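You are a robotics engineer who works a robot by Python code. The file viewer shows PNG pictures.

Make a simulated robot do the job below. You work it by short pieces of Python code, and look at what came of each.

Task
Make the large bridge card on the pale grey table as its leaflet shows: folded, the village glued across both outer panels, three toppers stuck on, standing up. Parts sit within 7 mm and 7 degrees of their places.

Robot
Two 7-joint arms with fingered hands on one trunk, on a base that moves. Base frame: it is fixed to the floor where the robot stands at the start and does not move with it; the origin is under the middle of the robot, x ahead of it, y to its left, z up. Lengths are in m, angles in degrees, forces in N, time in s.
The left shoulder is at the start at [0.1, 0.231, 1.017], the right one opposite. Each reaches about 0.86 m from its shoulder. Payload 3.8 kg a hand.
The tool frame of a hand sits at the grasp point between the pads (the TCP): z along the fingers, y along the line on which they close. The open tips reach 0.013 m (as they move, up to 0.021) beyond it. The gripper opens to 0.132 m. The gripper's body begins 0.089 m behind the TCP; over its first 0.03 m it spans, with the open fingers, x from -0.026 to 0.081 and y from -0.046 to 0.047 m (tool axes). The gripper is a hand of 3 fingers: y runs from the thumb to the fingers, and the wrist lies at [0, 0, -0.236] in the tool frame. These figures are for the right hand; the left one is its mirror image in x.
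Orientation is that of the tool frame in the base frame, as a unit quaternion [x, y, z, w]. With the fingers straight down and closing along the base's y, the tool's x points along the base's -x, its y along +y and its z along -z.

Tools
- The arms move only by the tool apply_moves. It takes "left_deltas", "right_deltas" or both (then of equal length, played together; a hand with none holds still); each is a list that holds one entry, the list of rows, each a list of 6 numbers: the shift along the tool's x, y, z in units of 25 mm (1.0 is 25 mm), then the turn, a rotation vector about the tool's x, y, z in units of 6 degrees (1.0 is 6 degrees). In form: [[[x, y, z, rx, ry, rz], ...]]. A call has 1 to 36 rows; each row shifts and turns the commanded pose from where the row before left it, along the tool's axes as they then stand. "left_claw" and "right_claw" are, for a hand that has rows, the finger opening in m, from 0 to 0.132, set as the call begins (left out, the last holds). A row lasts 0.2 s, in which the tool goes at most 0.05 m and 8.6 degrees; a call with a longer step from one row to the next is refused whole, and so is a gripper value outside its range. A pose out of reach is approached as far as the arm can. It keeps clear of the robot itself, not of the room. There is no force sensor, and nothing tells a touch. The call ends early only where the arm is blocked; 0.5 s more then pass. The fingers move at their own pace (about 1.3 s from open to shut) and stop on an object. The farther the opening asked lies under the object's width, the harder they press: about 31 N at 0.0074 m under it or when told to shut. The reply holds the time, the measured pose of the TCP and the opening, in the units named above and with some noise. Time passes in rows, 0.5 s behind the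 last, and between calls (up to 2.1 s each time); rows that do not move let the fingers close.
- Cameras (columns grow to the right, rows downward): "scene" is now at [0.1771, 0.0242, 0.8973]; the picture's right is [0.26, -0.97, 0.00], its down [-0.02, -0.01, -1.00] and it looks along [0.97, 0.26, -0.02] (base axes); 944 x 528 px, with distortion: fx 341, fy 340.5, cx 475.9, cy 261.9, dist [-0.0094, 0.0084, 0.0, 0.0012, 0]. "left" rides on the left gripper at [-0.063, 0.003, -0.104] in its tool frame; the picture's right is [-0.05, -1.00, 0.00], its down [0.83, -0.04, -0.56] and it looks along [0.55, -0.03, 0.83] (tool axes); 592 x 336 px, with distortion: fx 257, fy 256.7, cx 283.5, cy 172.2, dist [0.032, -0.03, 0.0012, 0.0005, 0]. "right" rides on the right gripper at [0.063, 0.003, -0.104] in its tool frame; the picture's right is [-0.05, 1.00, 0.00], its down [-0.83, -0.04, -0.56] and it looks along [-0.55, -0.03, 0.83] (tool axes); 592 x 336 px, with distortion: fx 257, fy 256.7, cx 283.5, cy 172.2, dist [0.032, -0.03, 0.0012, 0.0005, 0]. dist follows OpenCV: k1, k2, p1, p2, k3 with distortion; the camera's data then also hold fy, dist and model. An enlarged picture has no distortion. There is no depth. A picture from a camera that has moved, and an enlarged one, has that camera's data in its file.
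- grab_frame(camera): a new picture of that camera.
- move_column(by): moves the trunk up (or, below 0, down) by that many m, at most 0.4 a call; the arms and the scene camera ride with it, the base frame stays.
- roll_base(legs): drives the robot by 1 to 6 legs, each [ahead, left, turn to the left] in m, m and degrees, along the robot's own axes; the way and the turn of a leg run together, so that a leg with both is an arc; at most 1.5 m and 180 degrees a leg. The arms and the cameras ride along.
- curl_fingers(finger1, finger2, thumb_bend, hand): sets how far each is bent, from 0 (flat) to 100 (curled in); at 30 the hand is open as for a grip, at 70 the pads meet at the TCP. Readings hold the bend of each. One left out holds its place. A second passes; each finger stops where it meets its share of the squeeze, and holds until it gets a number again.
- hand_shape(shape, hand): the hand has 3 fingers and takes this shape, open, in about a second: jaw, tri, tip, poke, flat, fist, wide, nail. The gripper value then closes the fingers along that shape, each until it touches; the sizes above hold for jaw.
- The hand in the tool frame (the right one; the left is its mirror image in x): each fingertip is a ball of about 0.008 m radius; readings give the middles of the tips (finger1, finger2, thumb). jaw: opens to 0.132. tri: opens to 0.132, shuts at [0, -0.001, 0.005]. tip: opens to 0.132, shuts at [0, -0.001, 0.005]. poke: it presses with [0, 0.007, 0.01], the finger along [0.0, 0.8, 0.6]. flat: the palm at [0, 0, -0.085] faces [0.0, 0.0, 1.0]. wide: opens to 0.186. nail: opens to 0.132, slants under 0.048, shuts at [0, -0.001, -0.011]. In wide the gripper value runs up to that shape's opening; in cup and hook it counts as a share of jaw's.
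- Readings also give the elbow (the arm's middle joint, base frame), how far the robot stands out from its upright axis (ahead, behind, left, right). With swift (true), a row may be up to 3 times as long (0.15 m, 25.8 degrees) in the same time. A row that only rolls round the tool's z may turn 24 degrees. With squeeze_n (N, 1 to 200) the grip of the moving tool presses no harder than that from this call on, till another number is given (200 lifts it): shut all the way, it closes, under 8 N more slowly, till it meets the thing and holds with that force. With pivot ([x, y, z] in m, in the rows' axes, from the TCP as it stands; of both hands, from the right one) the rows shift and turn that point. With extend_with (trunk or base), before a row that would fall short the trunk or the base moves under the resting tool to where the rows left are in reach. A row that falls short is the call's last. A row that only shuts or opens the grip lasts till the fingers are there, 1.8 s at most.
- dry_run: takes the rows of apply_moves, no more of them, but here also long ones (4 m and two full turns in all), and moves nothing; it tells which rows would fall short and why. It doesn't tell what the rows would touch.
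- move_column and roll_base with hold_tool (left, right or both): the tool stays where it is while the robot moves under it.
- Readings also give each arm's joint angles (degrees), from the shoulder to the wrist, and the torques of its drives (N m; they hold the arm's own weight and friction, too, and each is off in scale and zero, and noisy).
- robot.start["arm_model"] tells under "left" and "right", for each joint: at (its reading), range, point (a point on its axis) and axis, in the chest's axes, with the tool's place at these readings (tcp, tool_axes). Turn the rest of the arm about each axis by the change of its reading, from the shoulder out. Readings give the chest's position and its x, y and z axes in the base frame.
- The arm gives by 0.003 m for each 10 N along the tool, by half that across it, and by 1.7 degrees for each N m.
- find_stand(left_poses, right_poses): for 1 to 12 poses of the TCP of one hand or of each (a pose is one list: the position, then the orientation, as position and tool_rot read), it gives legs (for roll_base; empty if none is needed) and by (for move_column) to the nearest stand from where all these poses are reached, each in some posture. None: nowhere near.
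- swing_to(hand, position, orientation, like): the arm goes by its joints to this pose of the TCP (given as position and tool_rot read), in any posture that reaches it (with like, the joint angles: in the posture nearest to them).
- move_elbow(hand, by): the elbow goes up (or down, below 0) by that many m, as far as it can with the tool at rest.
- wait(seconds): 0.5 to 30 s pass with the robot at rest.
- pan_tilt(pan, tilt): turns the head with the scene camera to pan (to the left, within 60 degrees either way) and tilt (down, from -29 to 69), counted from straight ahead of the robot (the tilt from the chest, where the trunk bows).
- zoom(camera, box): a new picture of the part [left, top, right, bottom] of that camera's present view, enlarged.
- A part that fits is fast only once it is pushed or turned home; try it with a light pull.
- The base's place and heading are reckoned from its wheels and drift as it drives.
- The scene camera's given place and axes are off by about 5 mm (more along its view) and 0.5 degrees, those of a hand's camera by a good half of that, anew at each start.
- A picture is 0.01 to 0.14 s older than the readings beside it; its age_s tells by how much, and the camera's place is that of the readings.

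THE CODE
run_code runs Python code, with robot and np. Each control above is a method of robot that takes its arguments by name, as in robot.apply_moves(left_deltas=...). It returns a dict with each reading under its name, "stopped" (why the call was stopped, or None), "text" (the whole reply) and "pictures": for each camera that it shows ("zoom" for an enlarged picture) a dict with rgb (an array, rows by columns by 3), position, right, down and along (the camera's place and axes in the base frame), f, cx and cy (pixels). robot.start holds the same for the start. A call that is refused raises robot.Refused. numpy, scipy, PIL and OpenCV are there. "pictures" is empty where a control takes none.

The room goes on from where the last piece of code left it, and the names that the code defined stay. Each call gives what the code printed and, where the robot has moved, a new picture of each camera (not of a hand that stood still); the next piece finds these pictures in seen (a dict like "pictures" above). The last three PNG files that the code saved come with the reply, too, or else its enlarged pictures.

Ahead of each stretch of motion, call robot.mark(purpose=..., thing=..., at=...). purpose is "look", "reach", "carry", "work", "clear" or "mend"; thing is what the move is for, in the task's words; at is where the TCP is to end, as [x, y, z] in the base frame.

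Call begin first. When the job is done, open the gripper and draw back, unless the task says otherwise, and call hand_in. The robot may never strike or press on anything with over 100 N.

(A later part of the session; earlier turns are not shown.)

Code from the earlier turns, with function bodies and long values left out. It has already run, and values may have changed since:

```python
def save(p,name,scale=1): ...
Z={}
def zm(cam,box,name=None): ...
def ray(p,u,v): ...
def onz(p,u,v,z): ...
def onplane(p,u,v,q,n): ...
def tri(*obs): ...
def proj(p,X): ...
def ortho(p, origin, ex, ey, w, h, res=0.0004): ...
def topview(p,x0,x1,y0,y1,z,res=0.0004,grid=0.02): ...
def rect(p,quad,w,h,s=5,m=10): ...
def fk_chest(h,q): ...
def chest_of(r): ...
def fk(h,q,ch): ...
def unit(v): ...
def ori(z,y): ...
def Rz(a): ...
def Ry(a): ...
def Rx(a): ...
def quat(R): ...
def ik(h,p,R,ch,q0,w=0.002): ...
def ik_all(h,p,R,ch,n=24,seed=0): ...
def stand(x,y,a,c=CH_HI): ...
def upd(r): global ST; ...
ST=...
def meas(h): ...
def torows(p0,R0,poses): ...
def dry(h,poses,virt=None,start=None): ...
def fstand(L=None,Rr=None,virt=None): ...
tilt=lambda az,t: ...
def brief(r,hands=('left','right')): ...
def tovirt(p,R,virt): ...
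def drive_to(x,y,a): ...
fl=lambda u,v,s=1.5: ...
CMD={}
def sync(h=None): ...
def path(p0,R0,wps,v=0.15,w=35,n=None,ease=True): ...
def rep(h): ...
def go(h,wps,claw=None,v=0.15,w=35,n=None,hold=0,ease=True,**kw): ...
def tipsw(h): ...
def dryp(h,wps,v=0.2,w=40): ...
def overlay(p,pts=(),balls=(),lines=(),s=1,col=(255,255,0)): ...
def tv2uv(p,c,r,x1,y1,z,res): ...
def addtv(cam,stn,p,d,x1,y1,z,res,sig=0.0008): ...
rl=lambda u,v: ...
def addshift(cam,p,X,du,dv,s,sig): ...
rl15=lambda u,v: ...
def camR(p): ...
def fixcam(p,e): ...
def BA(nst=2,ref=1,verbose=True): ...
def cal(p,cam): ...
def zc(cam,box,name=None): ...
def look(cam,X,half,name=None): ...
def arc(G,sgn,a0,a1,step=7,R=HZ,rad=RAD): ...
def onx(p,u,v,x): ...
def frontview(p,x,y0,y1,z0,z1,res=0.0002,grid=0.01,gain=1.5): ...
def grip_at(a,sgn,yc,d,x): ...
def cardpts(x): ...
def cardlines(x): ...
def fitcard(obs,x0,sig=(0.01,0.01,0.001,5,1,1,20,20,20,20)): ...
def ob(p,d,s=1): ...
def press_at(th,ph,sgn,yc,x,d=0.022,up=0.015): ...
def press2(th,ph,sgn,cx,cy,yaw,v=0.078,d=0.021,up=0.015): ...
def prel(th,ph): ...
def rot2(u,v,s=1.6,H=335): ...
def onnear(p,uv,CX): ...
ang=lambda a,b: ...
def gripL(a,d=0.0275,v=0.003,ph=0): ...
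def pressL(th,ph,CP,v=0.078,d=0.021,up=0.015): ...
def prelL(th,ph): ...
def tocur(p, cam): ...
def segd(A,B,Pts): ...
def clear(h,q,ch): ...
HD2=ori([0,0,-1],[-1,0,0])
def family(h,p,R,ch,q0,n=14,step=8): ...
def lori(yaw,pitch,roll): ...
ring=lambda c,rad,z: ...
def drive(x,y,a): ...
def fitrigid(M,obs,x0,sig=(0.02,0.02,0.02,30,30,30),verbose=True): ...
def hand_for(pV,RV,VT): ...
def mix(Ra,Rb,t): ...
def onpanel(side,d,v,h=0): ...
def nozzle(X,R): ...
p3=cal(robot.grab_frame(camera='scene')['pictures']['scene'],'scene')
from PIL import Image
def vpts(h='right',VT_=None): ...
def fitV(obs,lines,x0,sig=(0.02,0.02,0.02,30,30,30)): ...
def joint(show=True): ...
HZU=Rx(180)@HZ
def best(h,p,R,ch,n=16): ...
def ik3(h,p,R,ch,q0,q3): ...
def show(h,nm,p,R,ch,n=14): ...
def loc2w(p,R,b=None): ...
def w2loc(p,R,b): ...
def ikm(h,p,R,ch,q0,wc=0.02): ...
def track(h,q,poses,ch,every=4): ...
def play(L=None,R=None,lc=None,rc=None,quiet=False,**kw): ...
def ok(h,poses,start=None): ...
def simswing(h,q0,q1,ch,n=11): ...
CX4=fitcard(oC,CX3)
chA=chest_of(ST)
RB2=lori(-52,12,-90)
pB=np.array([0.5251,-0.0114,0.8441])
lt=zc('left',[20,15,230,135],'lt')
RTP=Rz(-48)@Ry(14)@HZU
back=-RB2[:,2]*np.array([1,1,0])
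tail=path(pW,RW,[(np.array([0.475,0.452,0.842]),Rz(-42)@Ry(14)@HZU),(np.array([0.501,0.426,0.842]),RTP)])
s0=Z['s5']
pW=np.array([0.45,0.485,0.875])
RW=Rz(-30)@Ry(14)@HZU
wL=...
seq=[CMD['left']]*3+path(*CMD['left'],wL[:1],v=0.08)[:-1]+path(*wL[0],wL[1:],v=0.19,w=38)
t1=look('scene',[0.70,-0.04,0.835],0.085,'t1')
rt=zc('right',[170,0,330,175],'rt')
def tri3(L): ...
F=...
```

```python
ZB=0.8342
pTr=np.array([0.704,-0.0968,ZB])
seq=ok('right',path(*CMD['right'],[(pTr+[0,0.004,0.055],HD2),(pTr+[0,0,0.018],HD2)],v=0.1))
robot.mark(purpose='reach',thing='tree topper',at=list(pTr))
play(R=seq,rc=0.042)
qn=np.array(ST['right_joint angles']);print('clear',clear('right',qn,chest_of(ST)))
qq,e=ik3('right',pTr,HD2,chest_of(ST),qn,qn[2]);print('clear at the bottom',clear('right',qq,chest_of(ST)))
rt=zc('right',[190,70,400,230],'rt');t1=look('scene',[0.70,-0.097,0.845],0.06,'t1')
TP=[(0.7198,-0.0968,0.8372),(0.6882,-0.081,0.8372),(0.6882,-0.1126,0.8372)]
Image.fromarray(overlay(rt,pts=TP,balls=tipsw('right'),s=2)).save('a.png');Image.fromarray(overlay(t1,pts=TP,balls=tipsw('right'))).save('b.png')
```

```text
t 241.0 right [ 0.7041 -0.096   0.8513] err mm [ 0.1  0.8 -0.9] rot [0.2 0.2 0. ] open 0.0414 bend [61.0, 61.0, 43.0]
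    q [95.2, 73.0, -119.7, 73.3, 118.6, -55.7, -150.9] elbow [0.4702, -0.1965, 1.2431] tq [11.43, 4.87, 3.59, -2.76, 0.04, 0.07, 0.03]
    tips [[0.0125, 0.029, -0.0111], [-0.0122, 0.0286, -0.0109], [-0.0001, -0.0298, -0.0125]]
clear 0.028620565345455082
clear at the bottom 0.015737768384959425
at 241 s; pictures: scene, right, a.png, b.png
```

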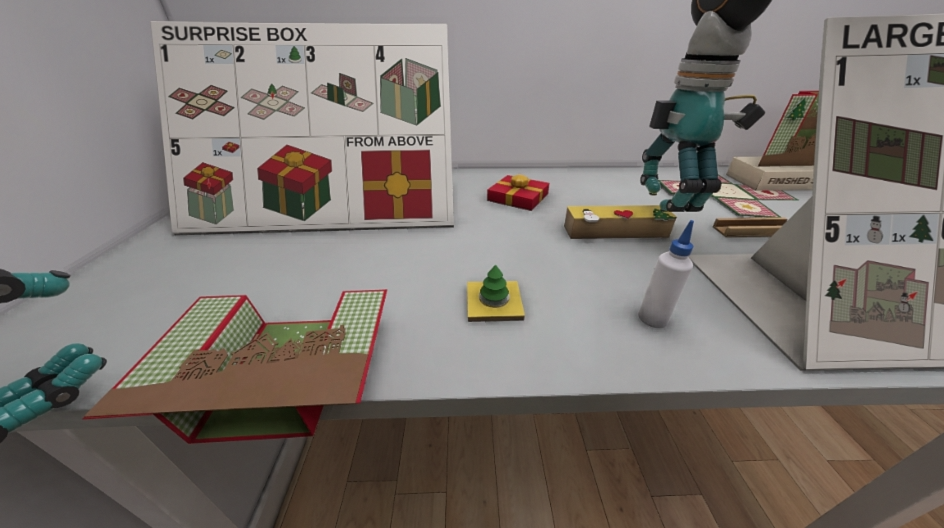

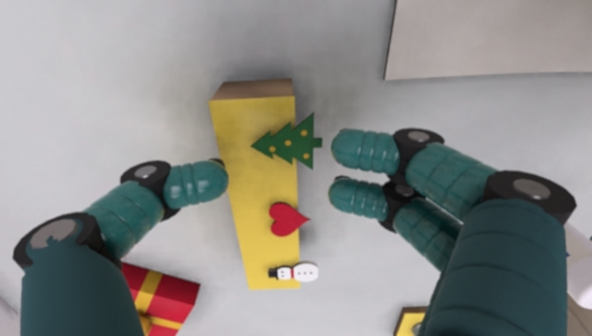

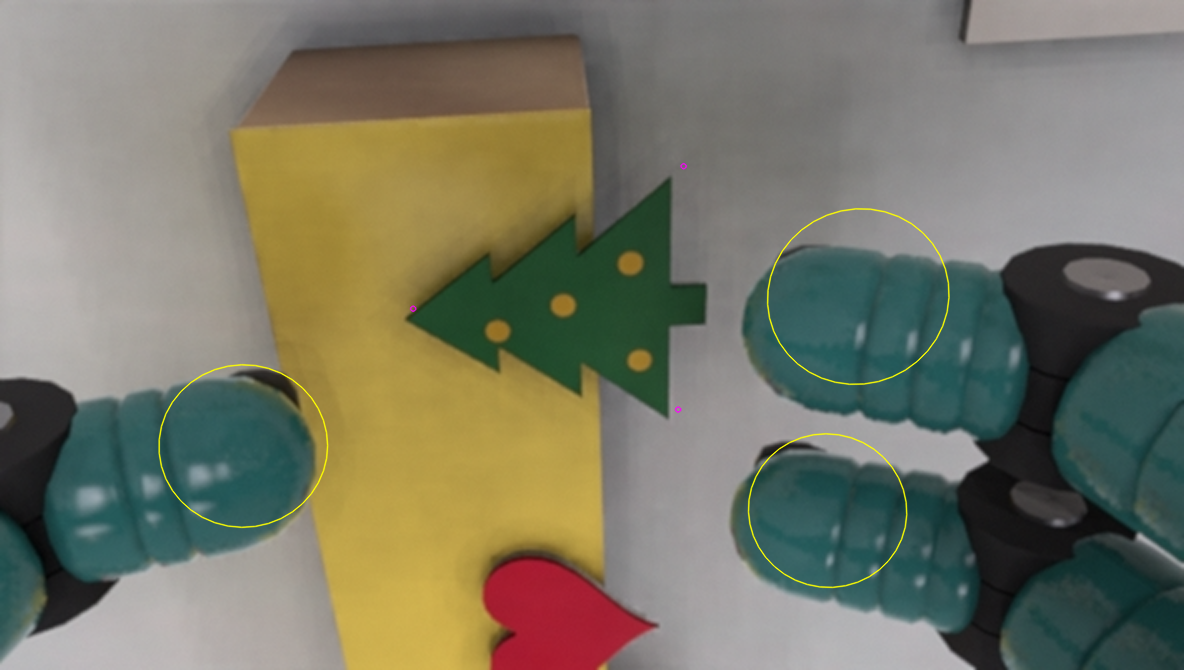

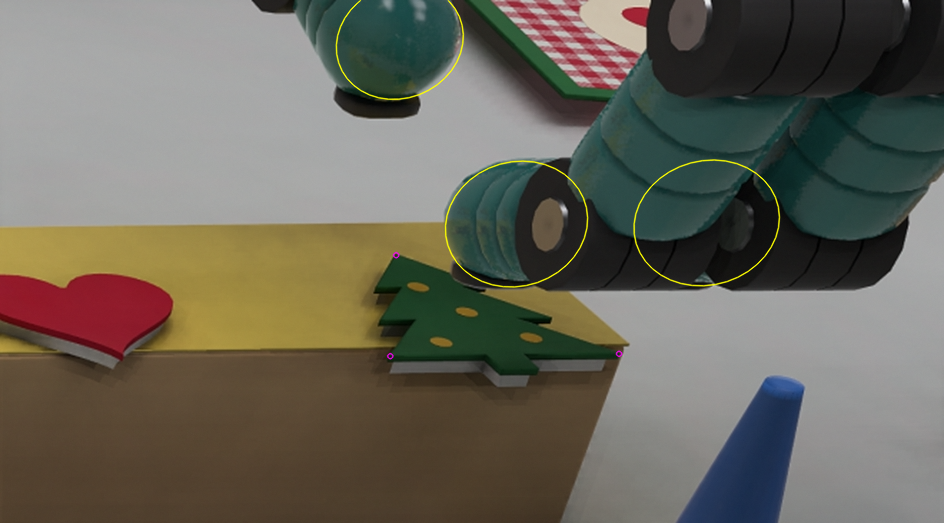

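```python
def onx(p,u,v,x):
    o,d=ray(p,u,v);return o+d*(x-o[0])/d[0]
print('thumb nail front bottom',onx(t1,378,118,0.7306).round(4),' ball centre',onx(t1,390,34,0.7345).round(4),tipsw('right'))
print('block back edge',onx(t1,378,223,0.7368).round(4),'front',onx(t1,250,352,0.6971).round(4))
t2=zc('scene',[635,175,695,225],'t2');save(t2,'a.png')
r4=zc('right',[190,145,250,195],'r4');save(r4,'b.png',2)
```

```text
thumb nail front bottom [ 0.7306 -0.0944  0.8535]  ball centre [ 0.7345 -0.0947  0.8646] [[ 0.6751 -0.1085  0.8625]
 [ 0.6755 -0.0838  0.8624]
 [ 0.734  -0.096   0.8637]]
block back edge [ 0.7368 -0.1031  0.8343] front [ 0.6971 -0.0667  0.8335]
at 241 s; pictures: a.png, b.png
```

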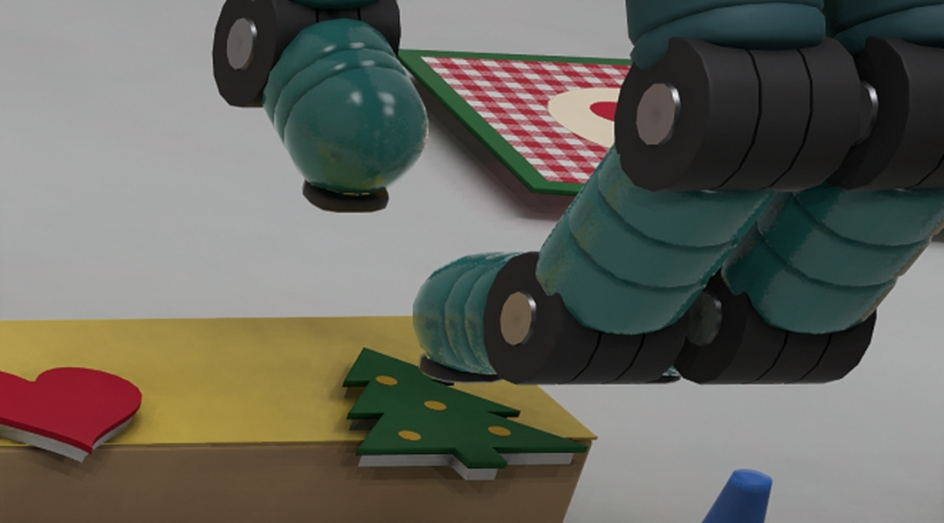

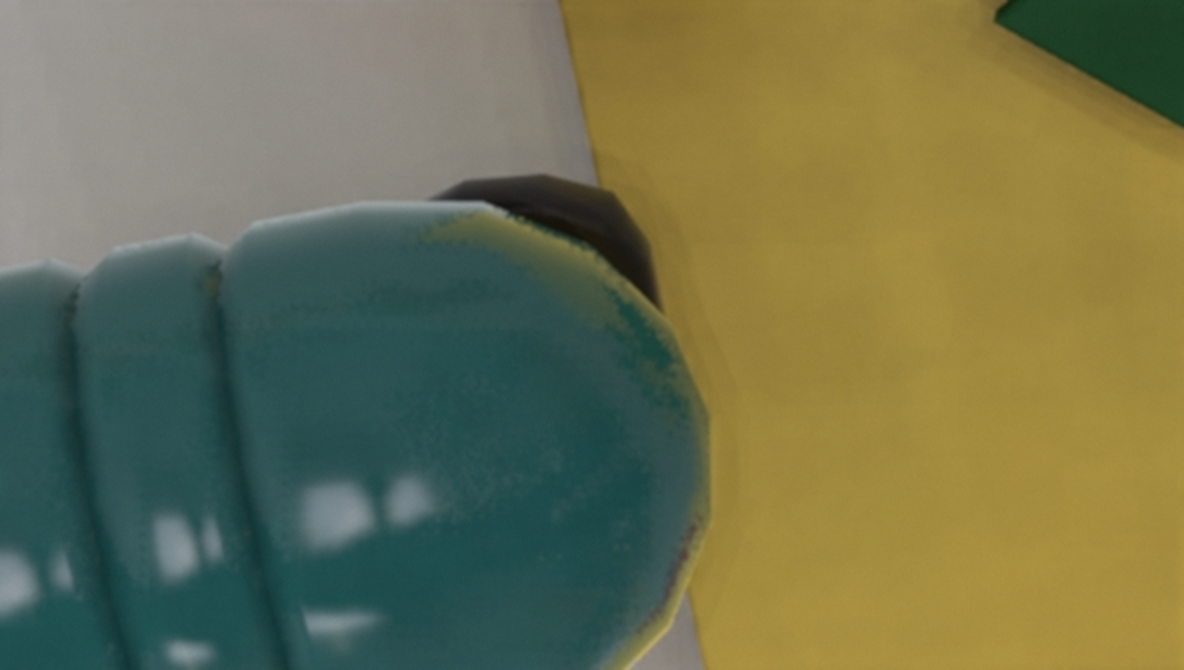

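```python
pG=np.array([0.7038,-0.0987,0.8327])
robot.mark(purpose='reach',thing='tree topper',at=list(pG))
go('right',[(pG+[0,0,0.006],HD2),(pG,HD2)],claw=0.042,v=0.03)
t2=zc('scene',[635,185,695,235],'t2');save(t2,'a.png')
rt=zc('right',[190,100,400,240],'rt');save(rt,'b.png',2)
print(clear('right',np.array(ST['right_joint angles']),chest_of(ST)))
```

```text
t 242.5 right [ 0.7057 -0.0975  0.831 ] err mm [ 1.9  1.2 -1.7] rot [0.2 0.2 0. ] open 0.0414 bend [61.0, 61.0, 43.0]
    q [92.3, 71.8, -118.8, 71.8, 118.6, -54.0, -151.5] elbow [0.4737, -0.1962, 1.2311] tq [11.73, 5.95, 3.33, -2.41, 0.07, 0.08, 0.03]
    tips [[0.0125, 0.029, -0.0111], [-0.0122, 0.0286, -0.0109], [-0.0001, -0.0298, -0.0125]]
0.013032343986021287
at 243 s; pictures: scene, right, a.png, b.png
```

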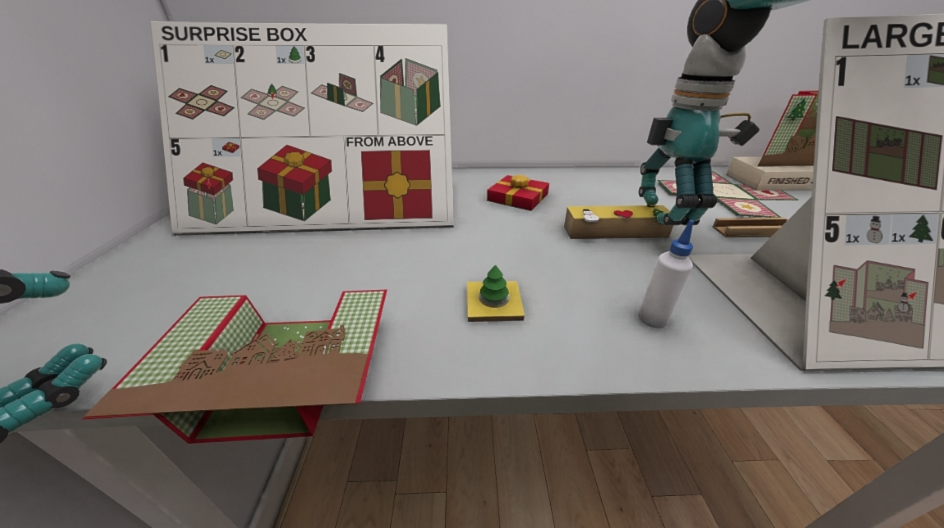

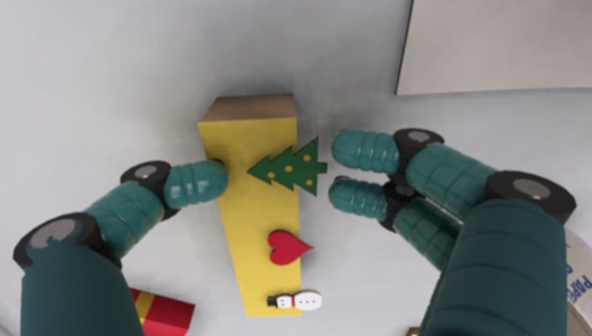

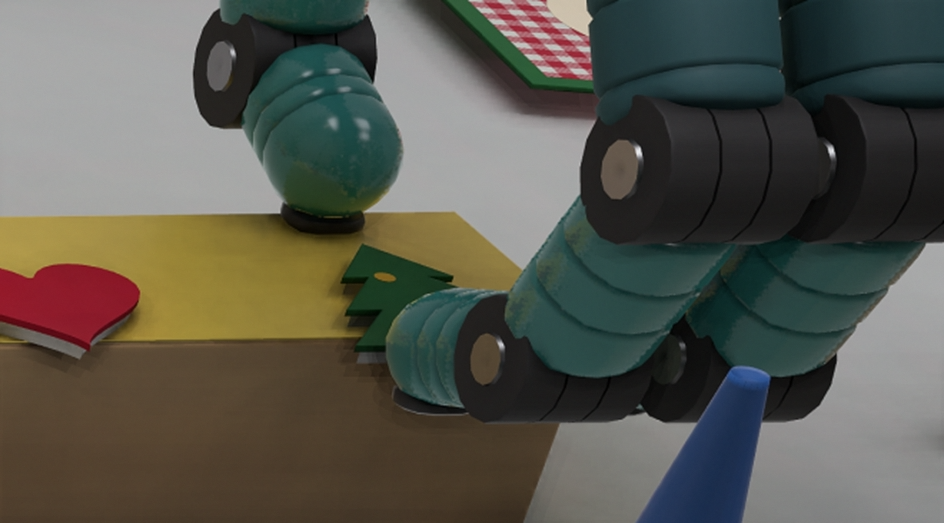

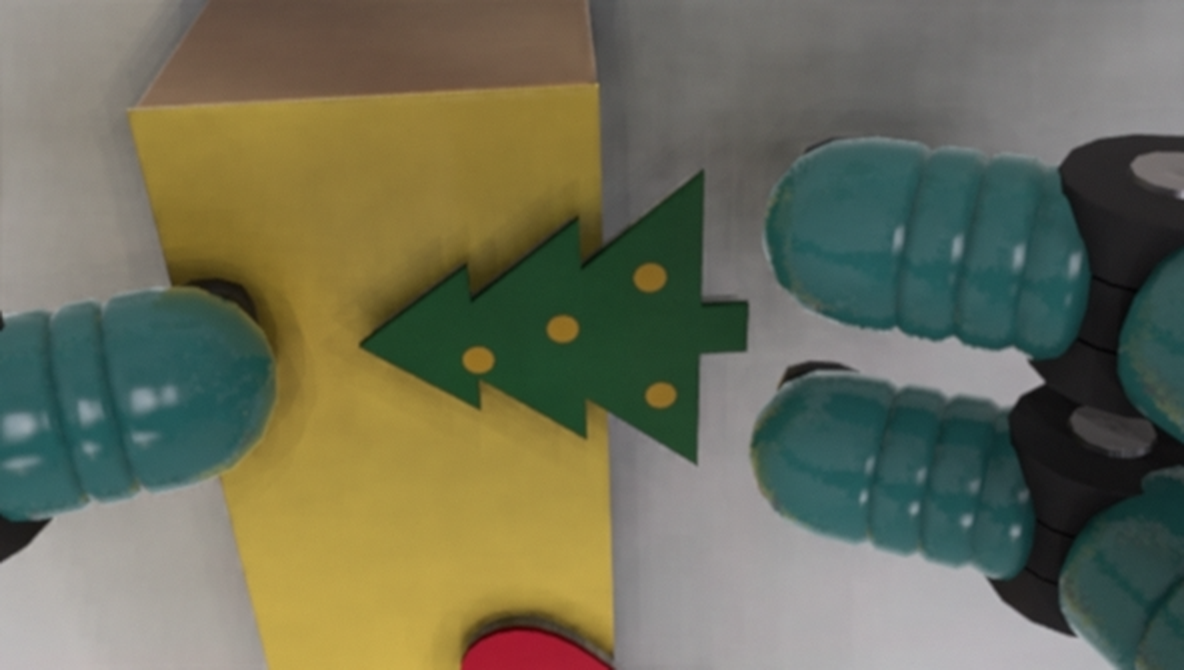

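```python
print('thumb nail',onx(t2,325,235,0.7322).round(4),'finger nail',onx(t2,440,415,0.6745).round(4))
robot.mark(purpose='reach',thing='tree topper',at=list(pG))
play(R=[(pG,HD2)],rc=0,squeeze_n=5)
t2=zc('scene',[635,185,695,235],'t2');save(t2,'a.png')
rt=zc('right',[190,100,400,240],'rt');save(rt,'b.png',2)
```

```text
thumb nail [ 0.7322 -0.0982  0.8329] finger nail [ 0.6745 -0.0866  0.8337]
t 244.2 right [ 0.7038 -0.0983  0.8319] err mm [ 0.   0.4 -0.8] rot [0.1 0.2 0. ] open 0.0297 bend [66.0, 65.0, 52.0]
    q [92.4, 71.9, -118.9, 72.0, 118.5, -54.0, -151.4] elbow [0.4737, -0.1962, 1.2311] tq [11.8, 6.49, 3.55, -2.47, 0.04, 0.3, 0.02]
    tips [[0.0124, 0.0236, -0.0105], [-0.0126, 0.0236, -0.0114], [0.0, -0.0221, -0.0123]]
at 244 s; pictures: scene, right, a.png, b.png
```

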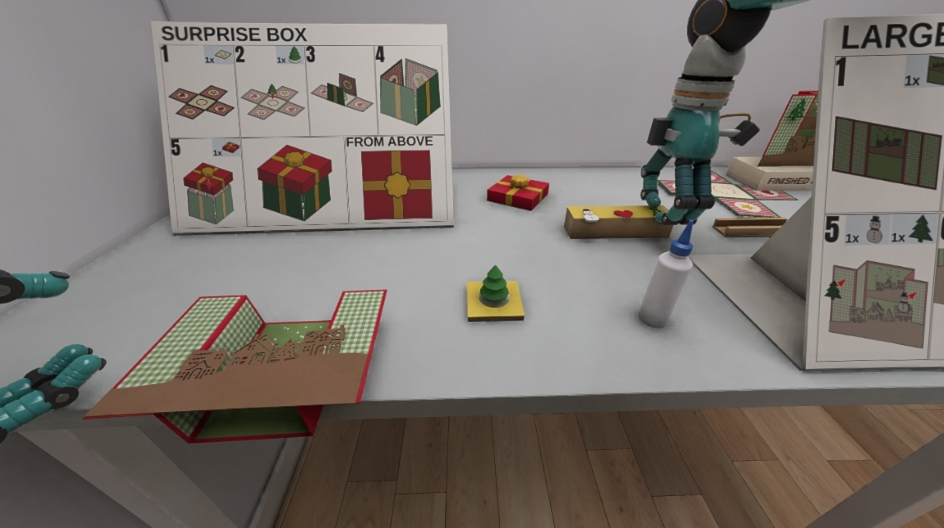

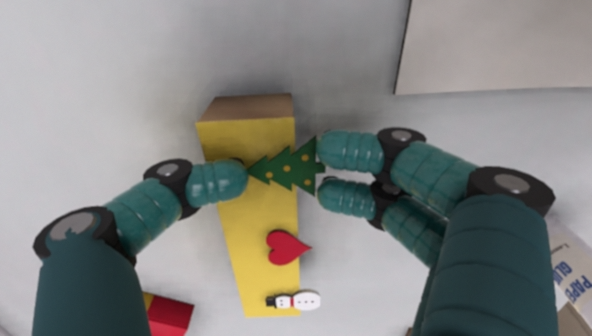

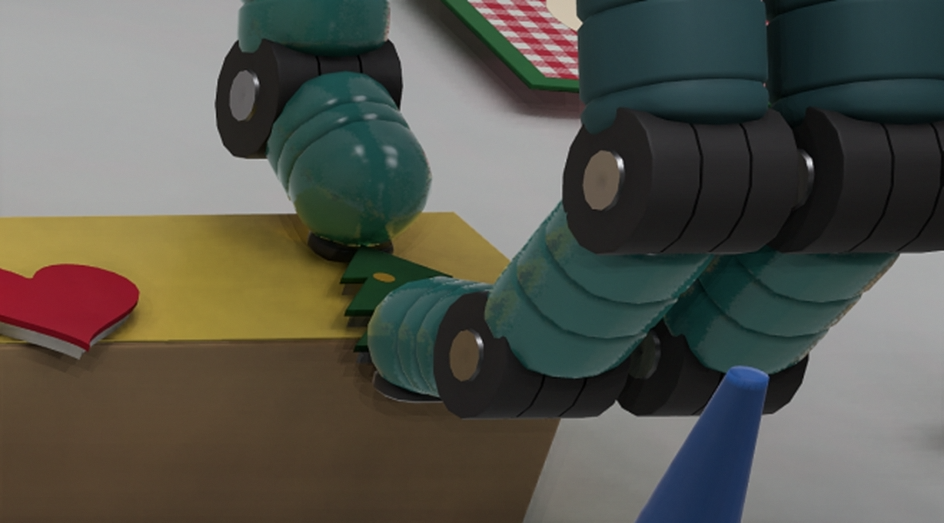

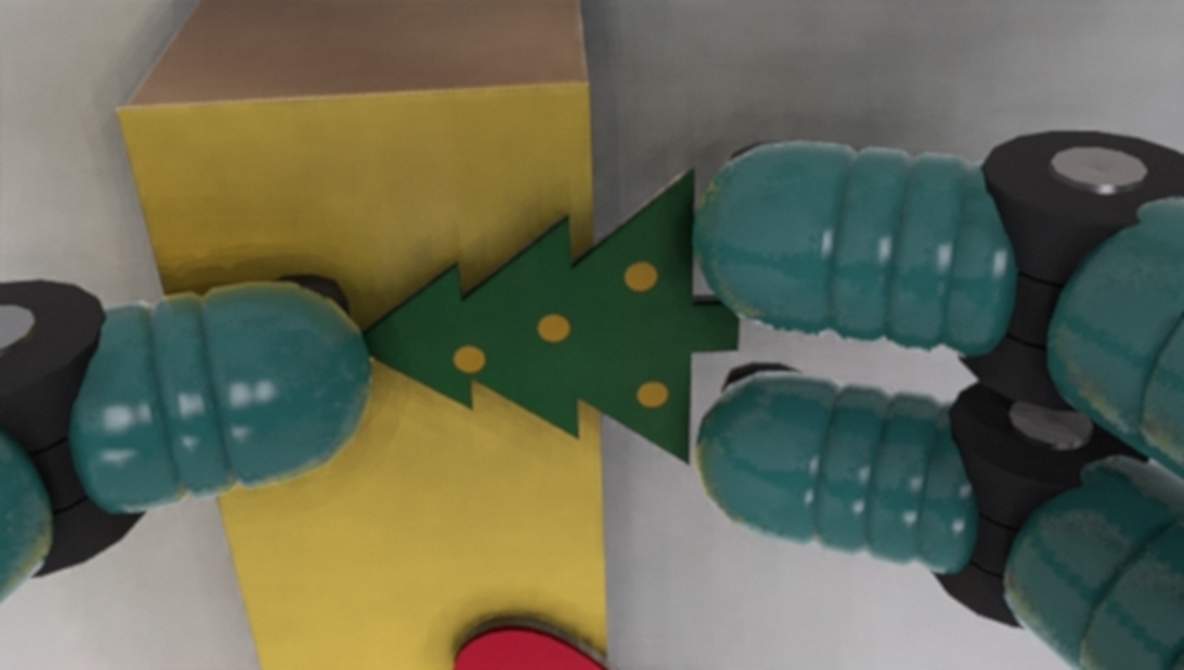

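```python
robot.mark(purpose='carry',thing='tree topper',at=[0.50,0.423,0.845])
play(R=[(pG,HD2)]+[(pG+[0,0,h],HD2) for h in (0.003,0.009,0.017,0.025,0.031)],rc=0,squeeze_n=5)
t2=zc('scene',[635,170,700,225],'t2');save(t2,'a.png')
rt=zc('right',[190,100,400,240],'rt');save(rt,'b.png',2)
```

```text
t 245.7 right [ 0.7056 -0.0968  0.8631] err mm [ 1.8  1.9 -0.6] rot [0.1 0.2 0. ] open 0.0294 bend [66.0, 65.0, 52.0]
    q [95.6, 74.4, -117.9, 74.1, 117.3, -57.5, -150.5] elbow [0.4691, -0.2019, 1.2469] tq [10.76, 5.35, 3.76, -2.94, 0.16, -0.14, -0.03]
    tips [[0.0124, 0.0236, -0.0105], [-0.0126, 0.0236, -0.0114], [0.0, -0.0221, -0.0123]]
at 246 s; pictures: scene, right, a.png, b.png
```

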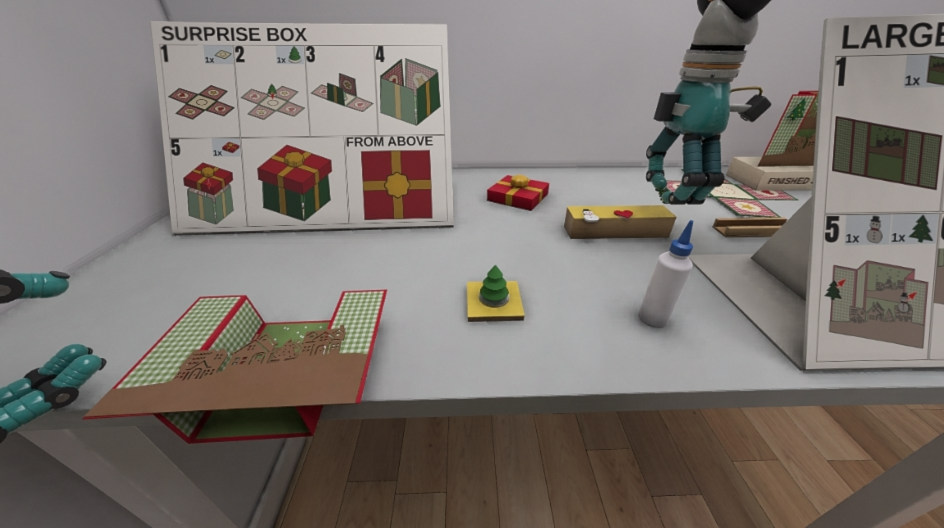

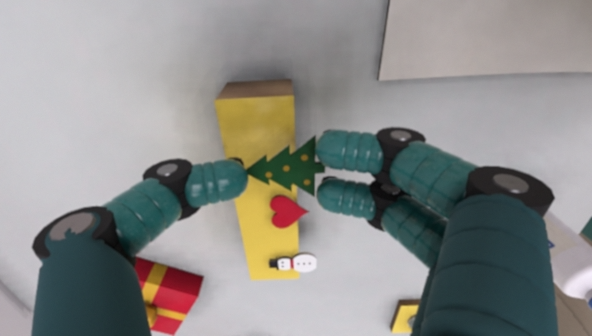

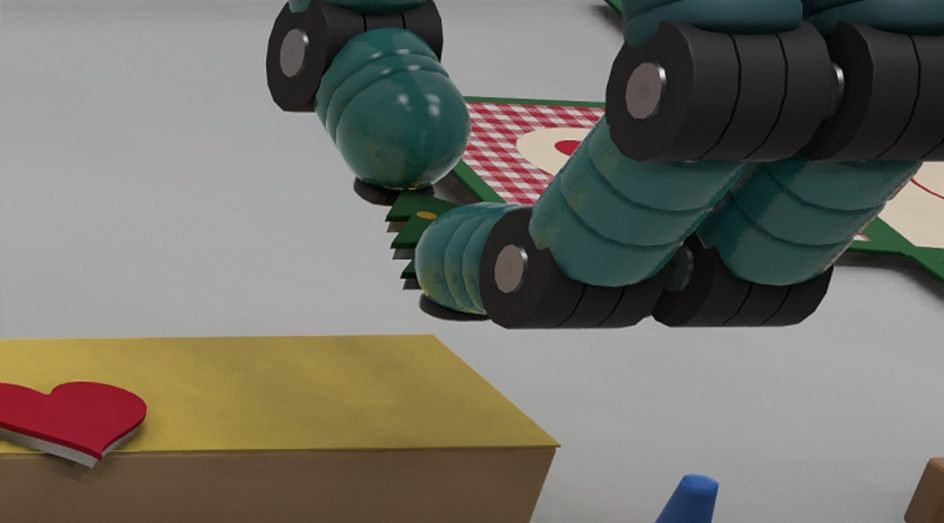

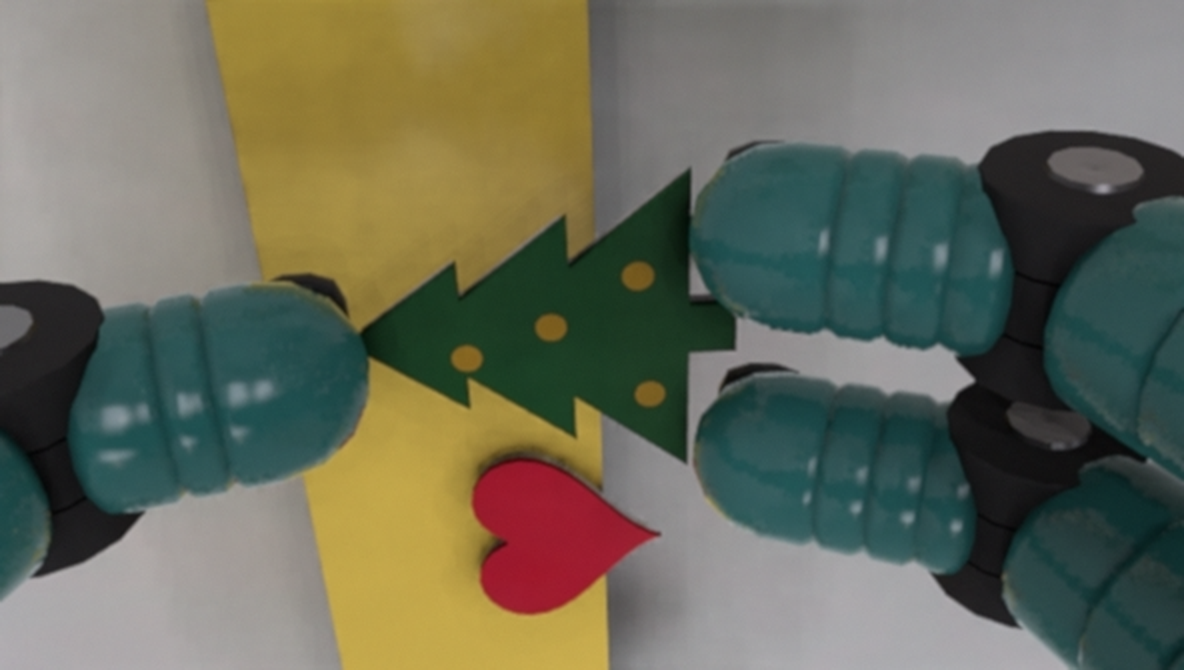

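```python
s5=look('scene',[0.455,0.353,0.83],0.125,'s5');save(s5,'a.png')
l2=zc('left',[160,75,320,290],'l2');save(l2,'b.png',2)
print(s5['rgb'].shape)
```

```text
(523, 944, 3)
at 246 s; pictures: a.png, b.png
```

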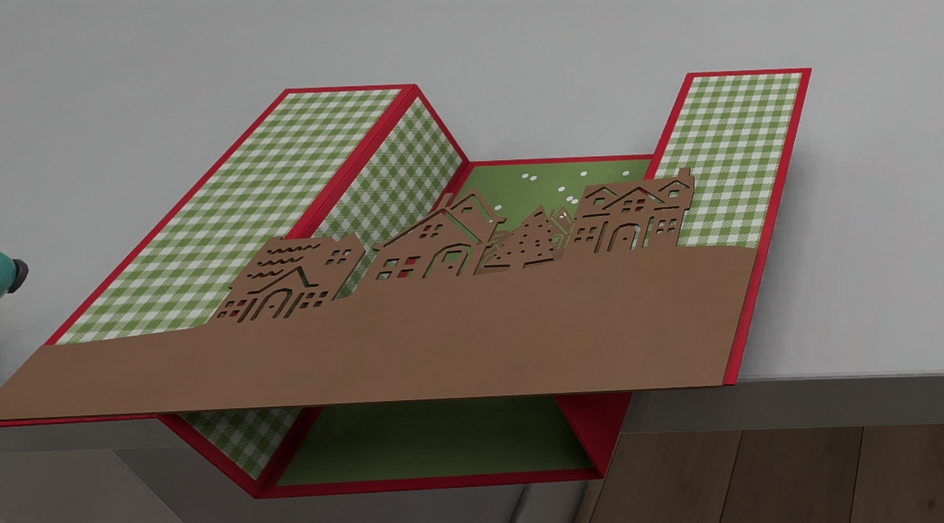

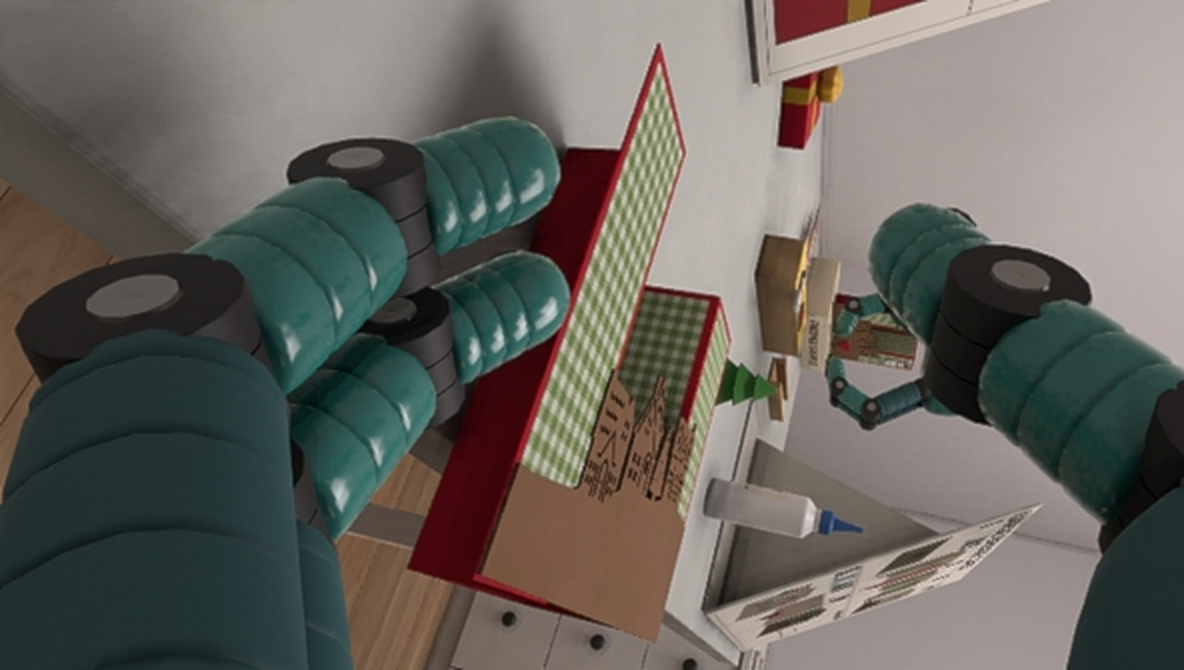

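```python
oS=ob(s5,{'f0':(286,88),'f1':(415,84),'f2':(469,161),'n2':(253,498),'n3':(604,478),'f4':(686,72),'f5':(812,67),'n5':(735,385)})
oL=ob(l2,{'f0':(659,42),'f1':(687,152),'n0':(474,577),'n2':(409,567),'f4':(720,298),'f5':(732,339)},2)
CXs=fitcard(oS,CX4);CX5=fitcard(oS+oL,CX4);P5=cardpts(CX5)
for k in ('n0','f0','f1','f4','f5','n5'): print(k,cardpts(CXs)[k].round(4),P5[k].round(4))
def onfront(P,side,u,v):
    """u from the panel's outer edge, v from the bottom edge"""
    a,b=(P['n0'],P['n1']) if side=='L' else (P['n5'],P['n4'])
    ev=unit(P['f1']-P['n1']);return a+unit(b-a)*u+ev*v
Xtree=onfront(P5,'L',0.022,0.1025);print('tree centre',Xtree, 'yaw',CX5[3])
RT_=Rz(CX5[3])@HD2
# the tree's middle lies 2.2 mm behind the TCP, 1.5 mm left; its underside 2.3 mm above the TCP
pTT=Xtree+[0.0022,-0.0015,-0.0023];print(pTT)
wp=[(np.array([0.685,0.0,0.895]),HD2),(np.array([0.585,0.29,0.90]),RT_),(pTT+[0.004,-0.008,0.03],RT_),(pTT+[0,0,0.012],RT_)]
seq=path(*CMD['right'],wp,v=0.18,w=30);print(len(seq));print(dry('right',seq+[(pTT,RT_)],start=CMD['right']))
q=track('right',np.array(ST['right_joint angles']),seq,chA,3)
```

```text
card [ 0.4019  0.3482  0.8027  2.0496  0.2948  0.3389 80.6818 81.513  93.3544 92.7988] res mm [0.4 0.6 0.4 0.5 0.6 0.2 0.2 0.4]
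card [ 0.4035  0.3496  0.8015  1.6683 -0.2149 -0.0928 79.6938 79.1436 91.8666 91.0362] res mm [1.3 1.  1.4 0.8 1.4 0.7 0.9 0.7 1.3 1.9 1.  0.6 1.1 1.5]
n0 [0.3987 0.443  0.8402] [0.4006 0.4453 0.8392]
f0 [0.5257 0.4475 0.8396] [0.5275 0.449  0.8397]
f1 [0.5273 0.4031 0.84  ] [0.5288 0.4046 0.8394]
f4 [0.5306 0.3103 0.8398] [0.5315 0.3101 0.8401]
f5 [0.5322 0.2659 0.84  ] [0.5328 0.2657 0.8408]
n5 [0.4052 0.2614 0.8407] [0.4059 0.262  0.8404]
tree centre [0.5037 0.4263 0.8395] yaw 1.6683180120321823
[0.5059 0.4248 0.8372]
19
every row is in reach
right fingertips at the last pose, as now bent (base frame): [[0.485, 0.413, 0.85], [0.483, 0.437, 0.85], [0.529, 0.426, 0.851]]
   [ 0.702 -0.088  0.868] [  97.   74. -118.   76.  116.  -58. -148.] el [ 0.47 -0.2   1.25] e 0.000
   [ 0.685 -0.     0.895] [ 103.   69. -118.   82.  114.  -59. -135.] el [ 0.48 -0.17  1.27] e 0.000
   [0.658 0.097 0.898] [ 106.   58. -117.   84.  114.  -59. -123.] el [ 0.49 -0.11  1.28] e 0.000
   [0.625 0.195 0.9  ] [ 108.   46. -115.   81.  115.  -59. -114.] el [ 0.5  -0.04  1.28] e 0.000
   [0.586 0.288 0.9  ] [ 109.   33. -113.   74.  118.  -61. -107.] el [0.49 0.04 1.27] e 0.000
   [0.531 0.382 0.885] [ 109.   17. -110.   62.  119.  -64. -102.] el [0.46 0.12 1.24] e 0.000
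   [0.506 0.425 0.849] [ 105.    6. -110.   50.  120.  -64. -103.] el [0.43 0.16 1.2 ] e 0.000
at 246 s; pictures: scene
```

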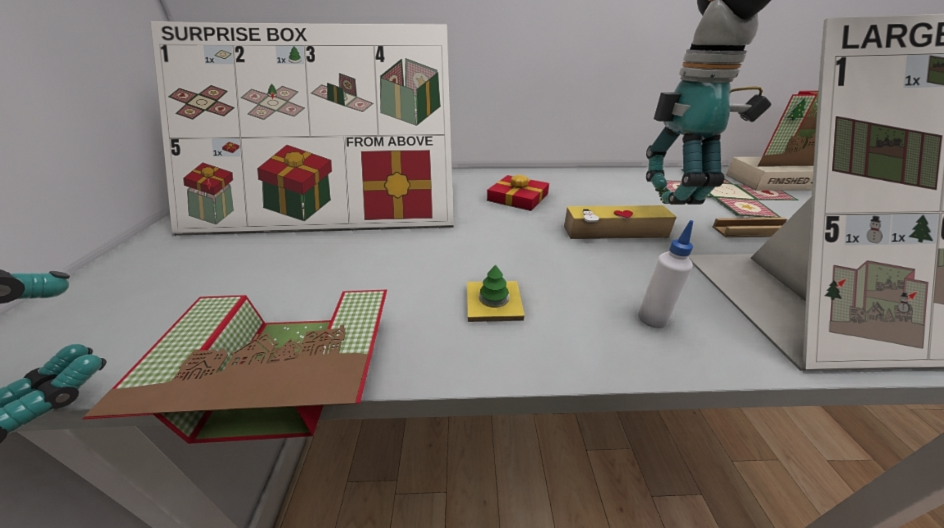

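```python
CX5=CXs;P5=cardpts(CX5);Xtree=onfront(P5,'L',0.022,0.1025);RT_=Rz(2.0)@HD2
pTT=Xtree+[0.0022,-0.0015,-0.0023]
wp=[(np.array([0.685,0.0,0.895]),HD2),(np.array([0.585,0.29,0.90]),RT_),(pTT+[0.004,-0.008,0.03],RT_),(pTT+[0,0,0.012],RT_)]
seq=ok('right',path(*CMD['right'],wp,v=0.17,w=30))
robot.mark(purpose='carry',thing='tree topper',at=list(pTT))
play(R=seq,rc=0,squeeze_n=5)
s7=look('scene',Xtree+[0,0,0.005],0.05,'s7');rt=zc('right',[170,90,410,250],'rt');l2=zc('left',[210,80,310,180],'l2')
def treeout(c,yaw,z=0.003):
    pts=[(0.018,0),(-0.0135,0.016),(-0.0135,0.003),(-0.018,0.003),(-0.018,-0.003),(-0.0135,-0.003),(-0.0135,-0.016),(0.018,0)]
    return [np.array(c)+Rz(yaw)@np.array([a,b,z]) for a,b in pts]
L=cardlines(CX5)+[treeout(Xtree+[0,0,0.012],2)]
Image.fromarray(overlay(s7,lines=L)).save('a.png');Image.fromarray(overlay(rt,lines=L,s=2)).save('b.png');Image.fromarray(overlay(l2,lines=L,s=2)).save('c.png')
```

```text
t 250.2 right [0.5056 0.4249 0.8508] err mm [1.4 1.7 1.2] rot [0.2 0.1 0.1] open 0.0293 bend [66.0, 65.0, 52.0]
    q [105.6, 6.3, -110.4, 50.1, 120.1, -64.0, -103.3] elbow [0.4271, 0.1541, 1.2023] tq [14.51, 7.41, 2.8, -2.88, 0.05, 0.08, 0.02]
    tips [[0.0124, 0.0236, -0.0105], [-0.0122, 0.0236, -0.011], [0.0, -0.0221, -0.0123]]
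at 250 s; pictures: scene, right, a.png, b.png, c.png
```

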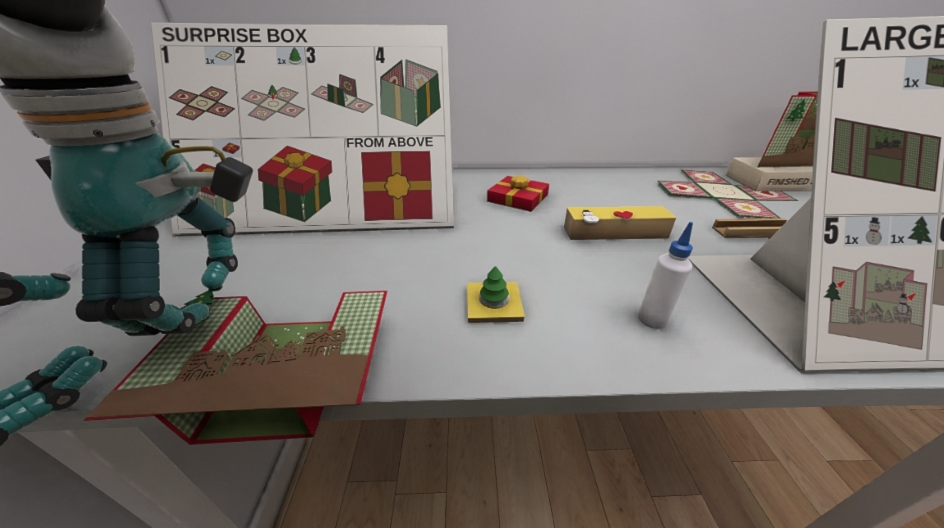

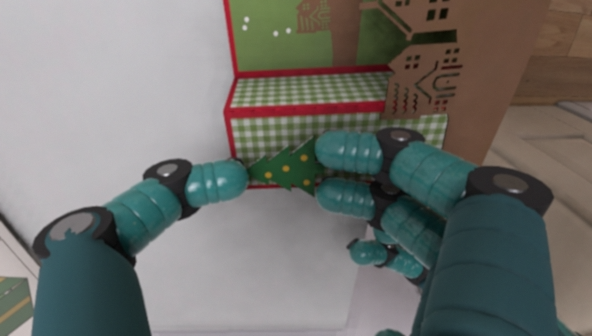

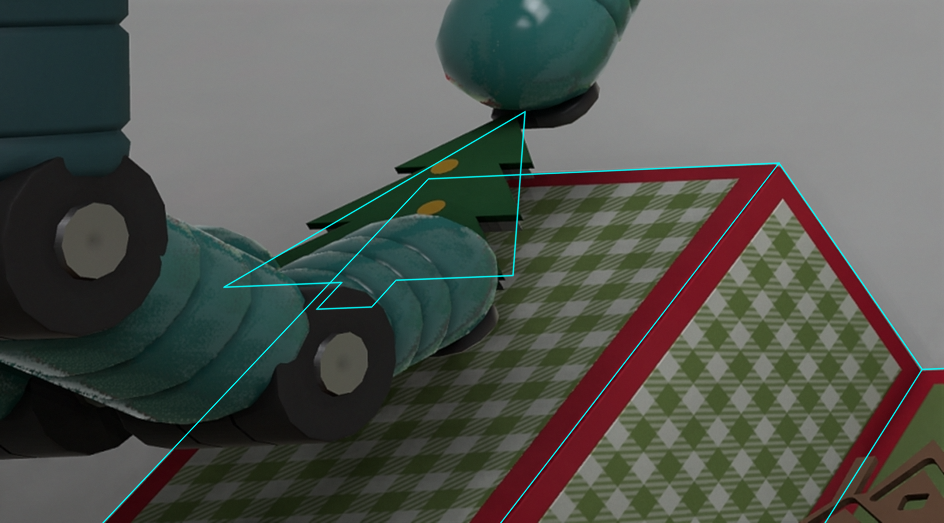

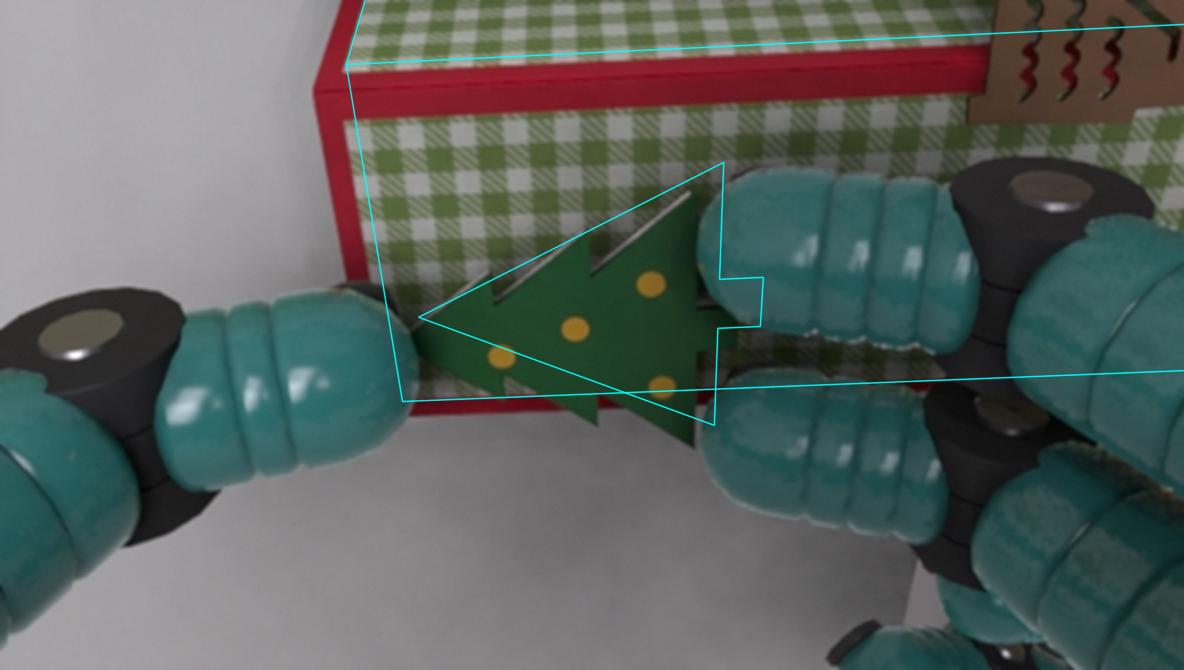

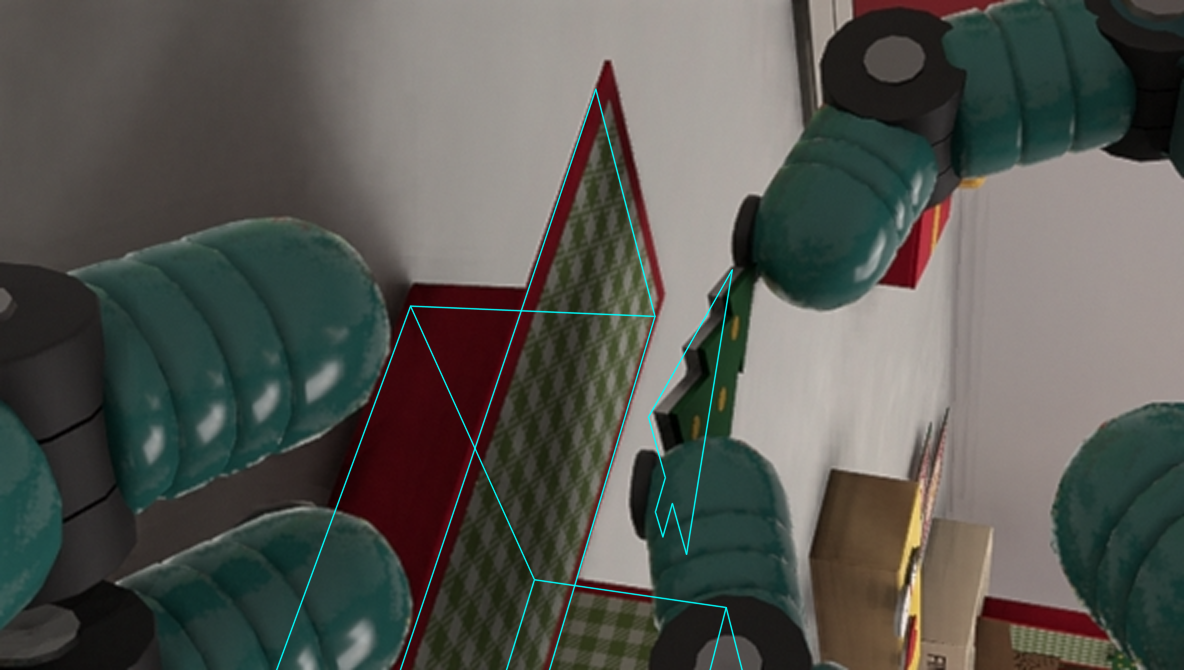

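```python
pT1=CMD['right'][0]+[0.0015,0,-0.0122]
robot.mark(purpose='carry',thing='tree topper',at=list(pT1))
go('right',[(pT1+[0,0,0.004],RT_),(pT1,RT_)],claw=0,v=0.02,squeeze_n=5)
s7=look('scene',Xtree+[0,0,0.005],0.05,'s7');rt=zc('right',[170,90,410,250],'rt');l2=zc('left',[210,80,310,180],'l2')
L=cardlines(CX5)+[treeout(Xtree,2)]
Image.fromarray(overlay(s7,lines=L)).save('a.png');Image.fromarray(overlay(rt,lines=L,s=2)).save('b.png');save(l2,'c.png',2)
```

```text
t 251.7 right [0.5066 0.4247 0.8375] err mm [0.9 1.5 0.1] rot [ 0.4  0.1 -0.1] open 0.0293 bend [66.0, 65.0, 52.0]
    q [103.9, 5.4, -110.5, 48.3, 119.3, -63.7, -104.0] elbow [0.4261, 0.1592, 1.194] tq [14.11, 6.43, 2.78, -3.01, 0.03, 0.08, -0.01]
    tips [[0.0124, 0.0236, -0.0105], [-0.0122, 0.0236, -0.011], [0.0, -0.0221, -0.0123]]
at 252 s; pictures: scene, right, a.png, b.png, c.png
```

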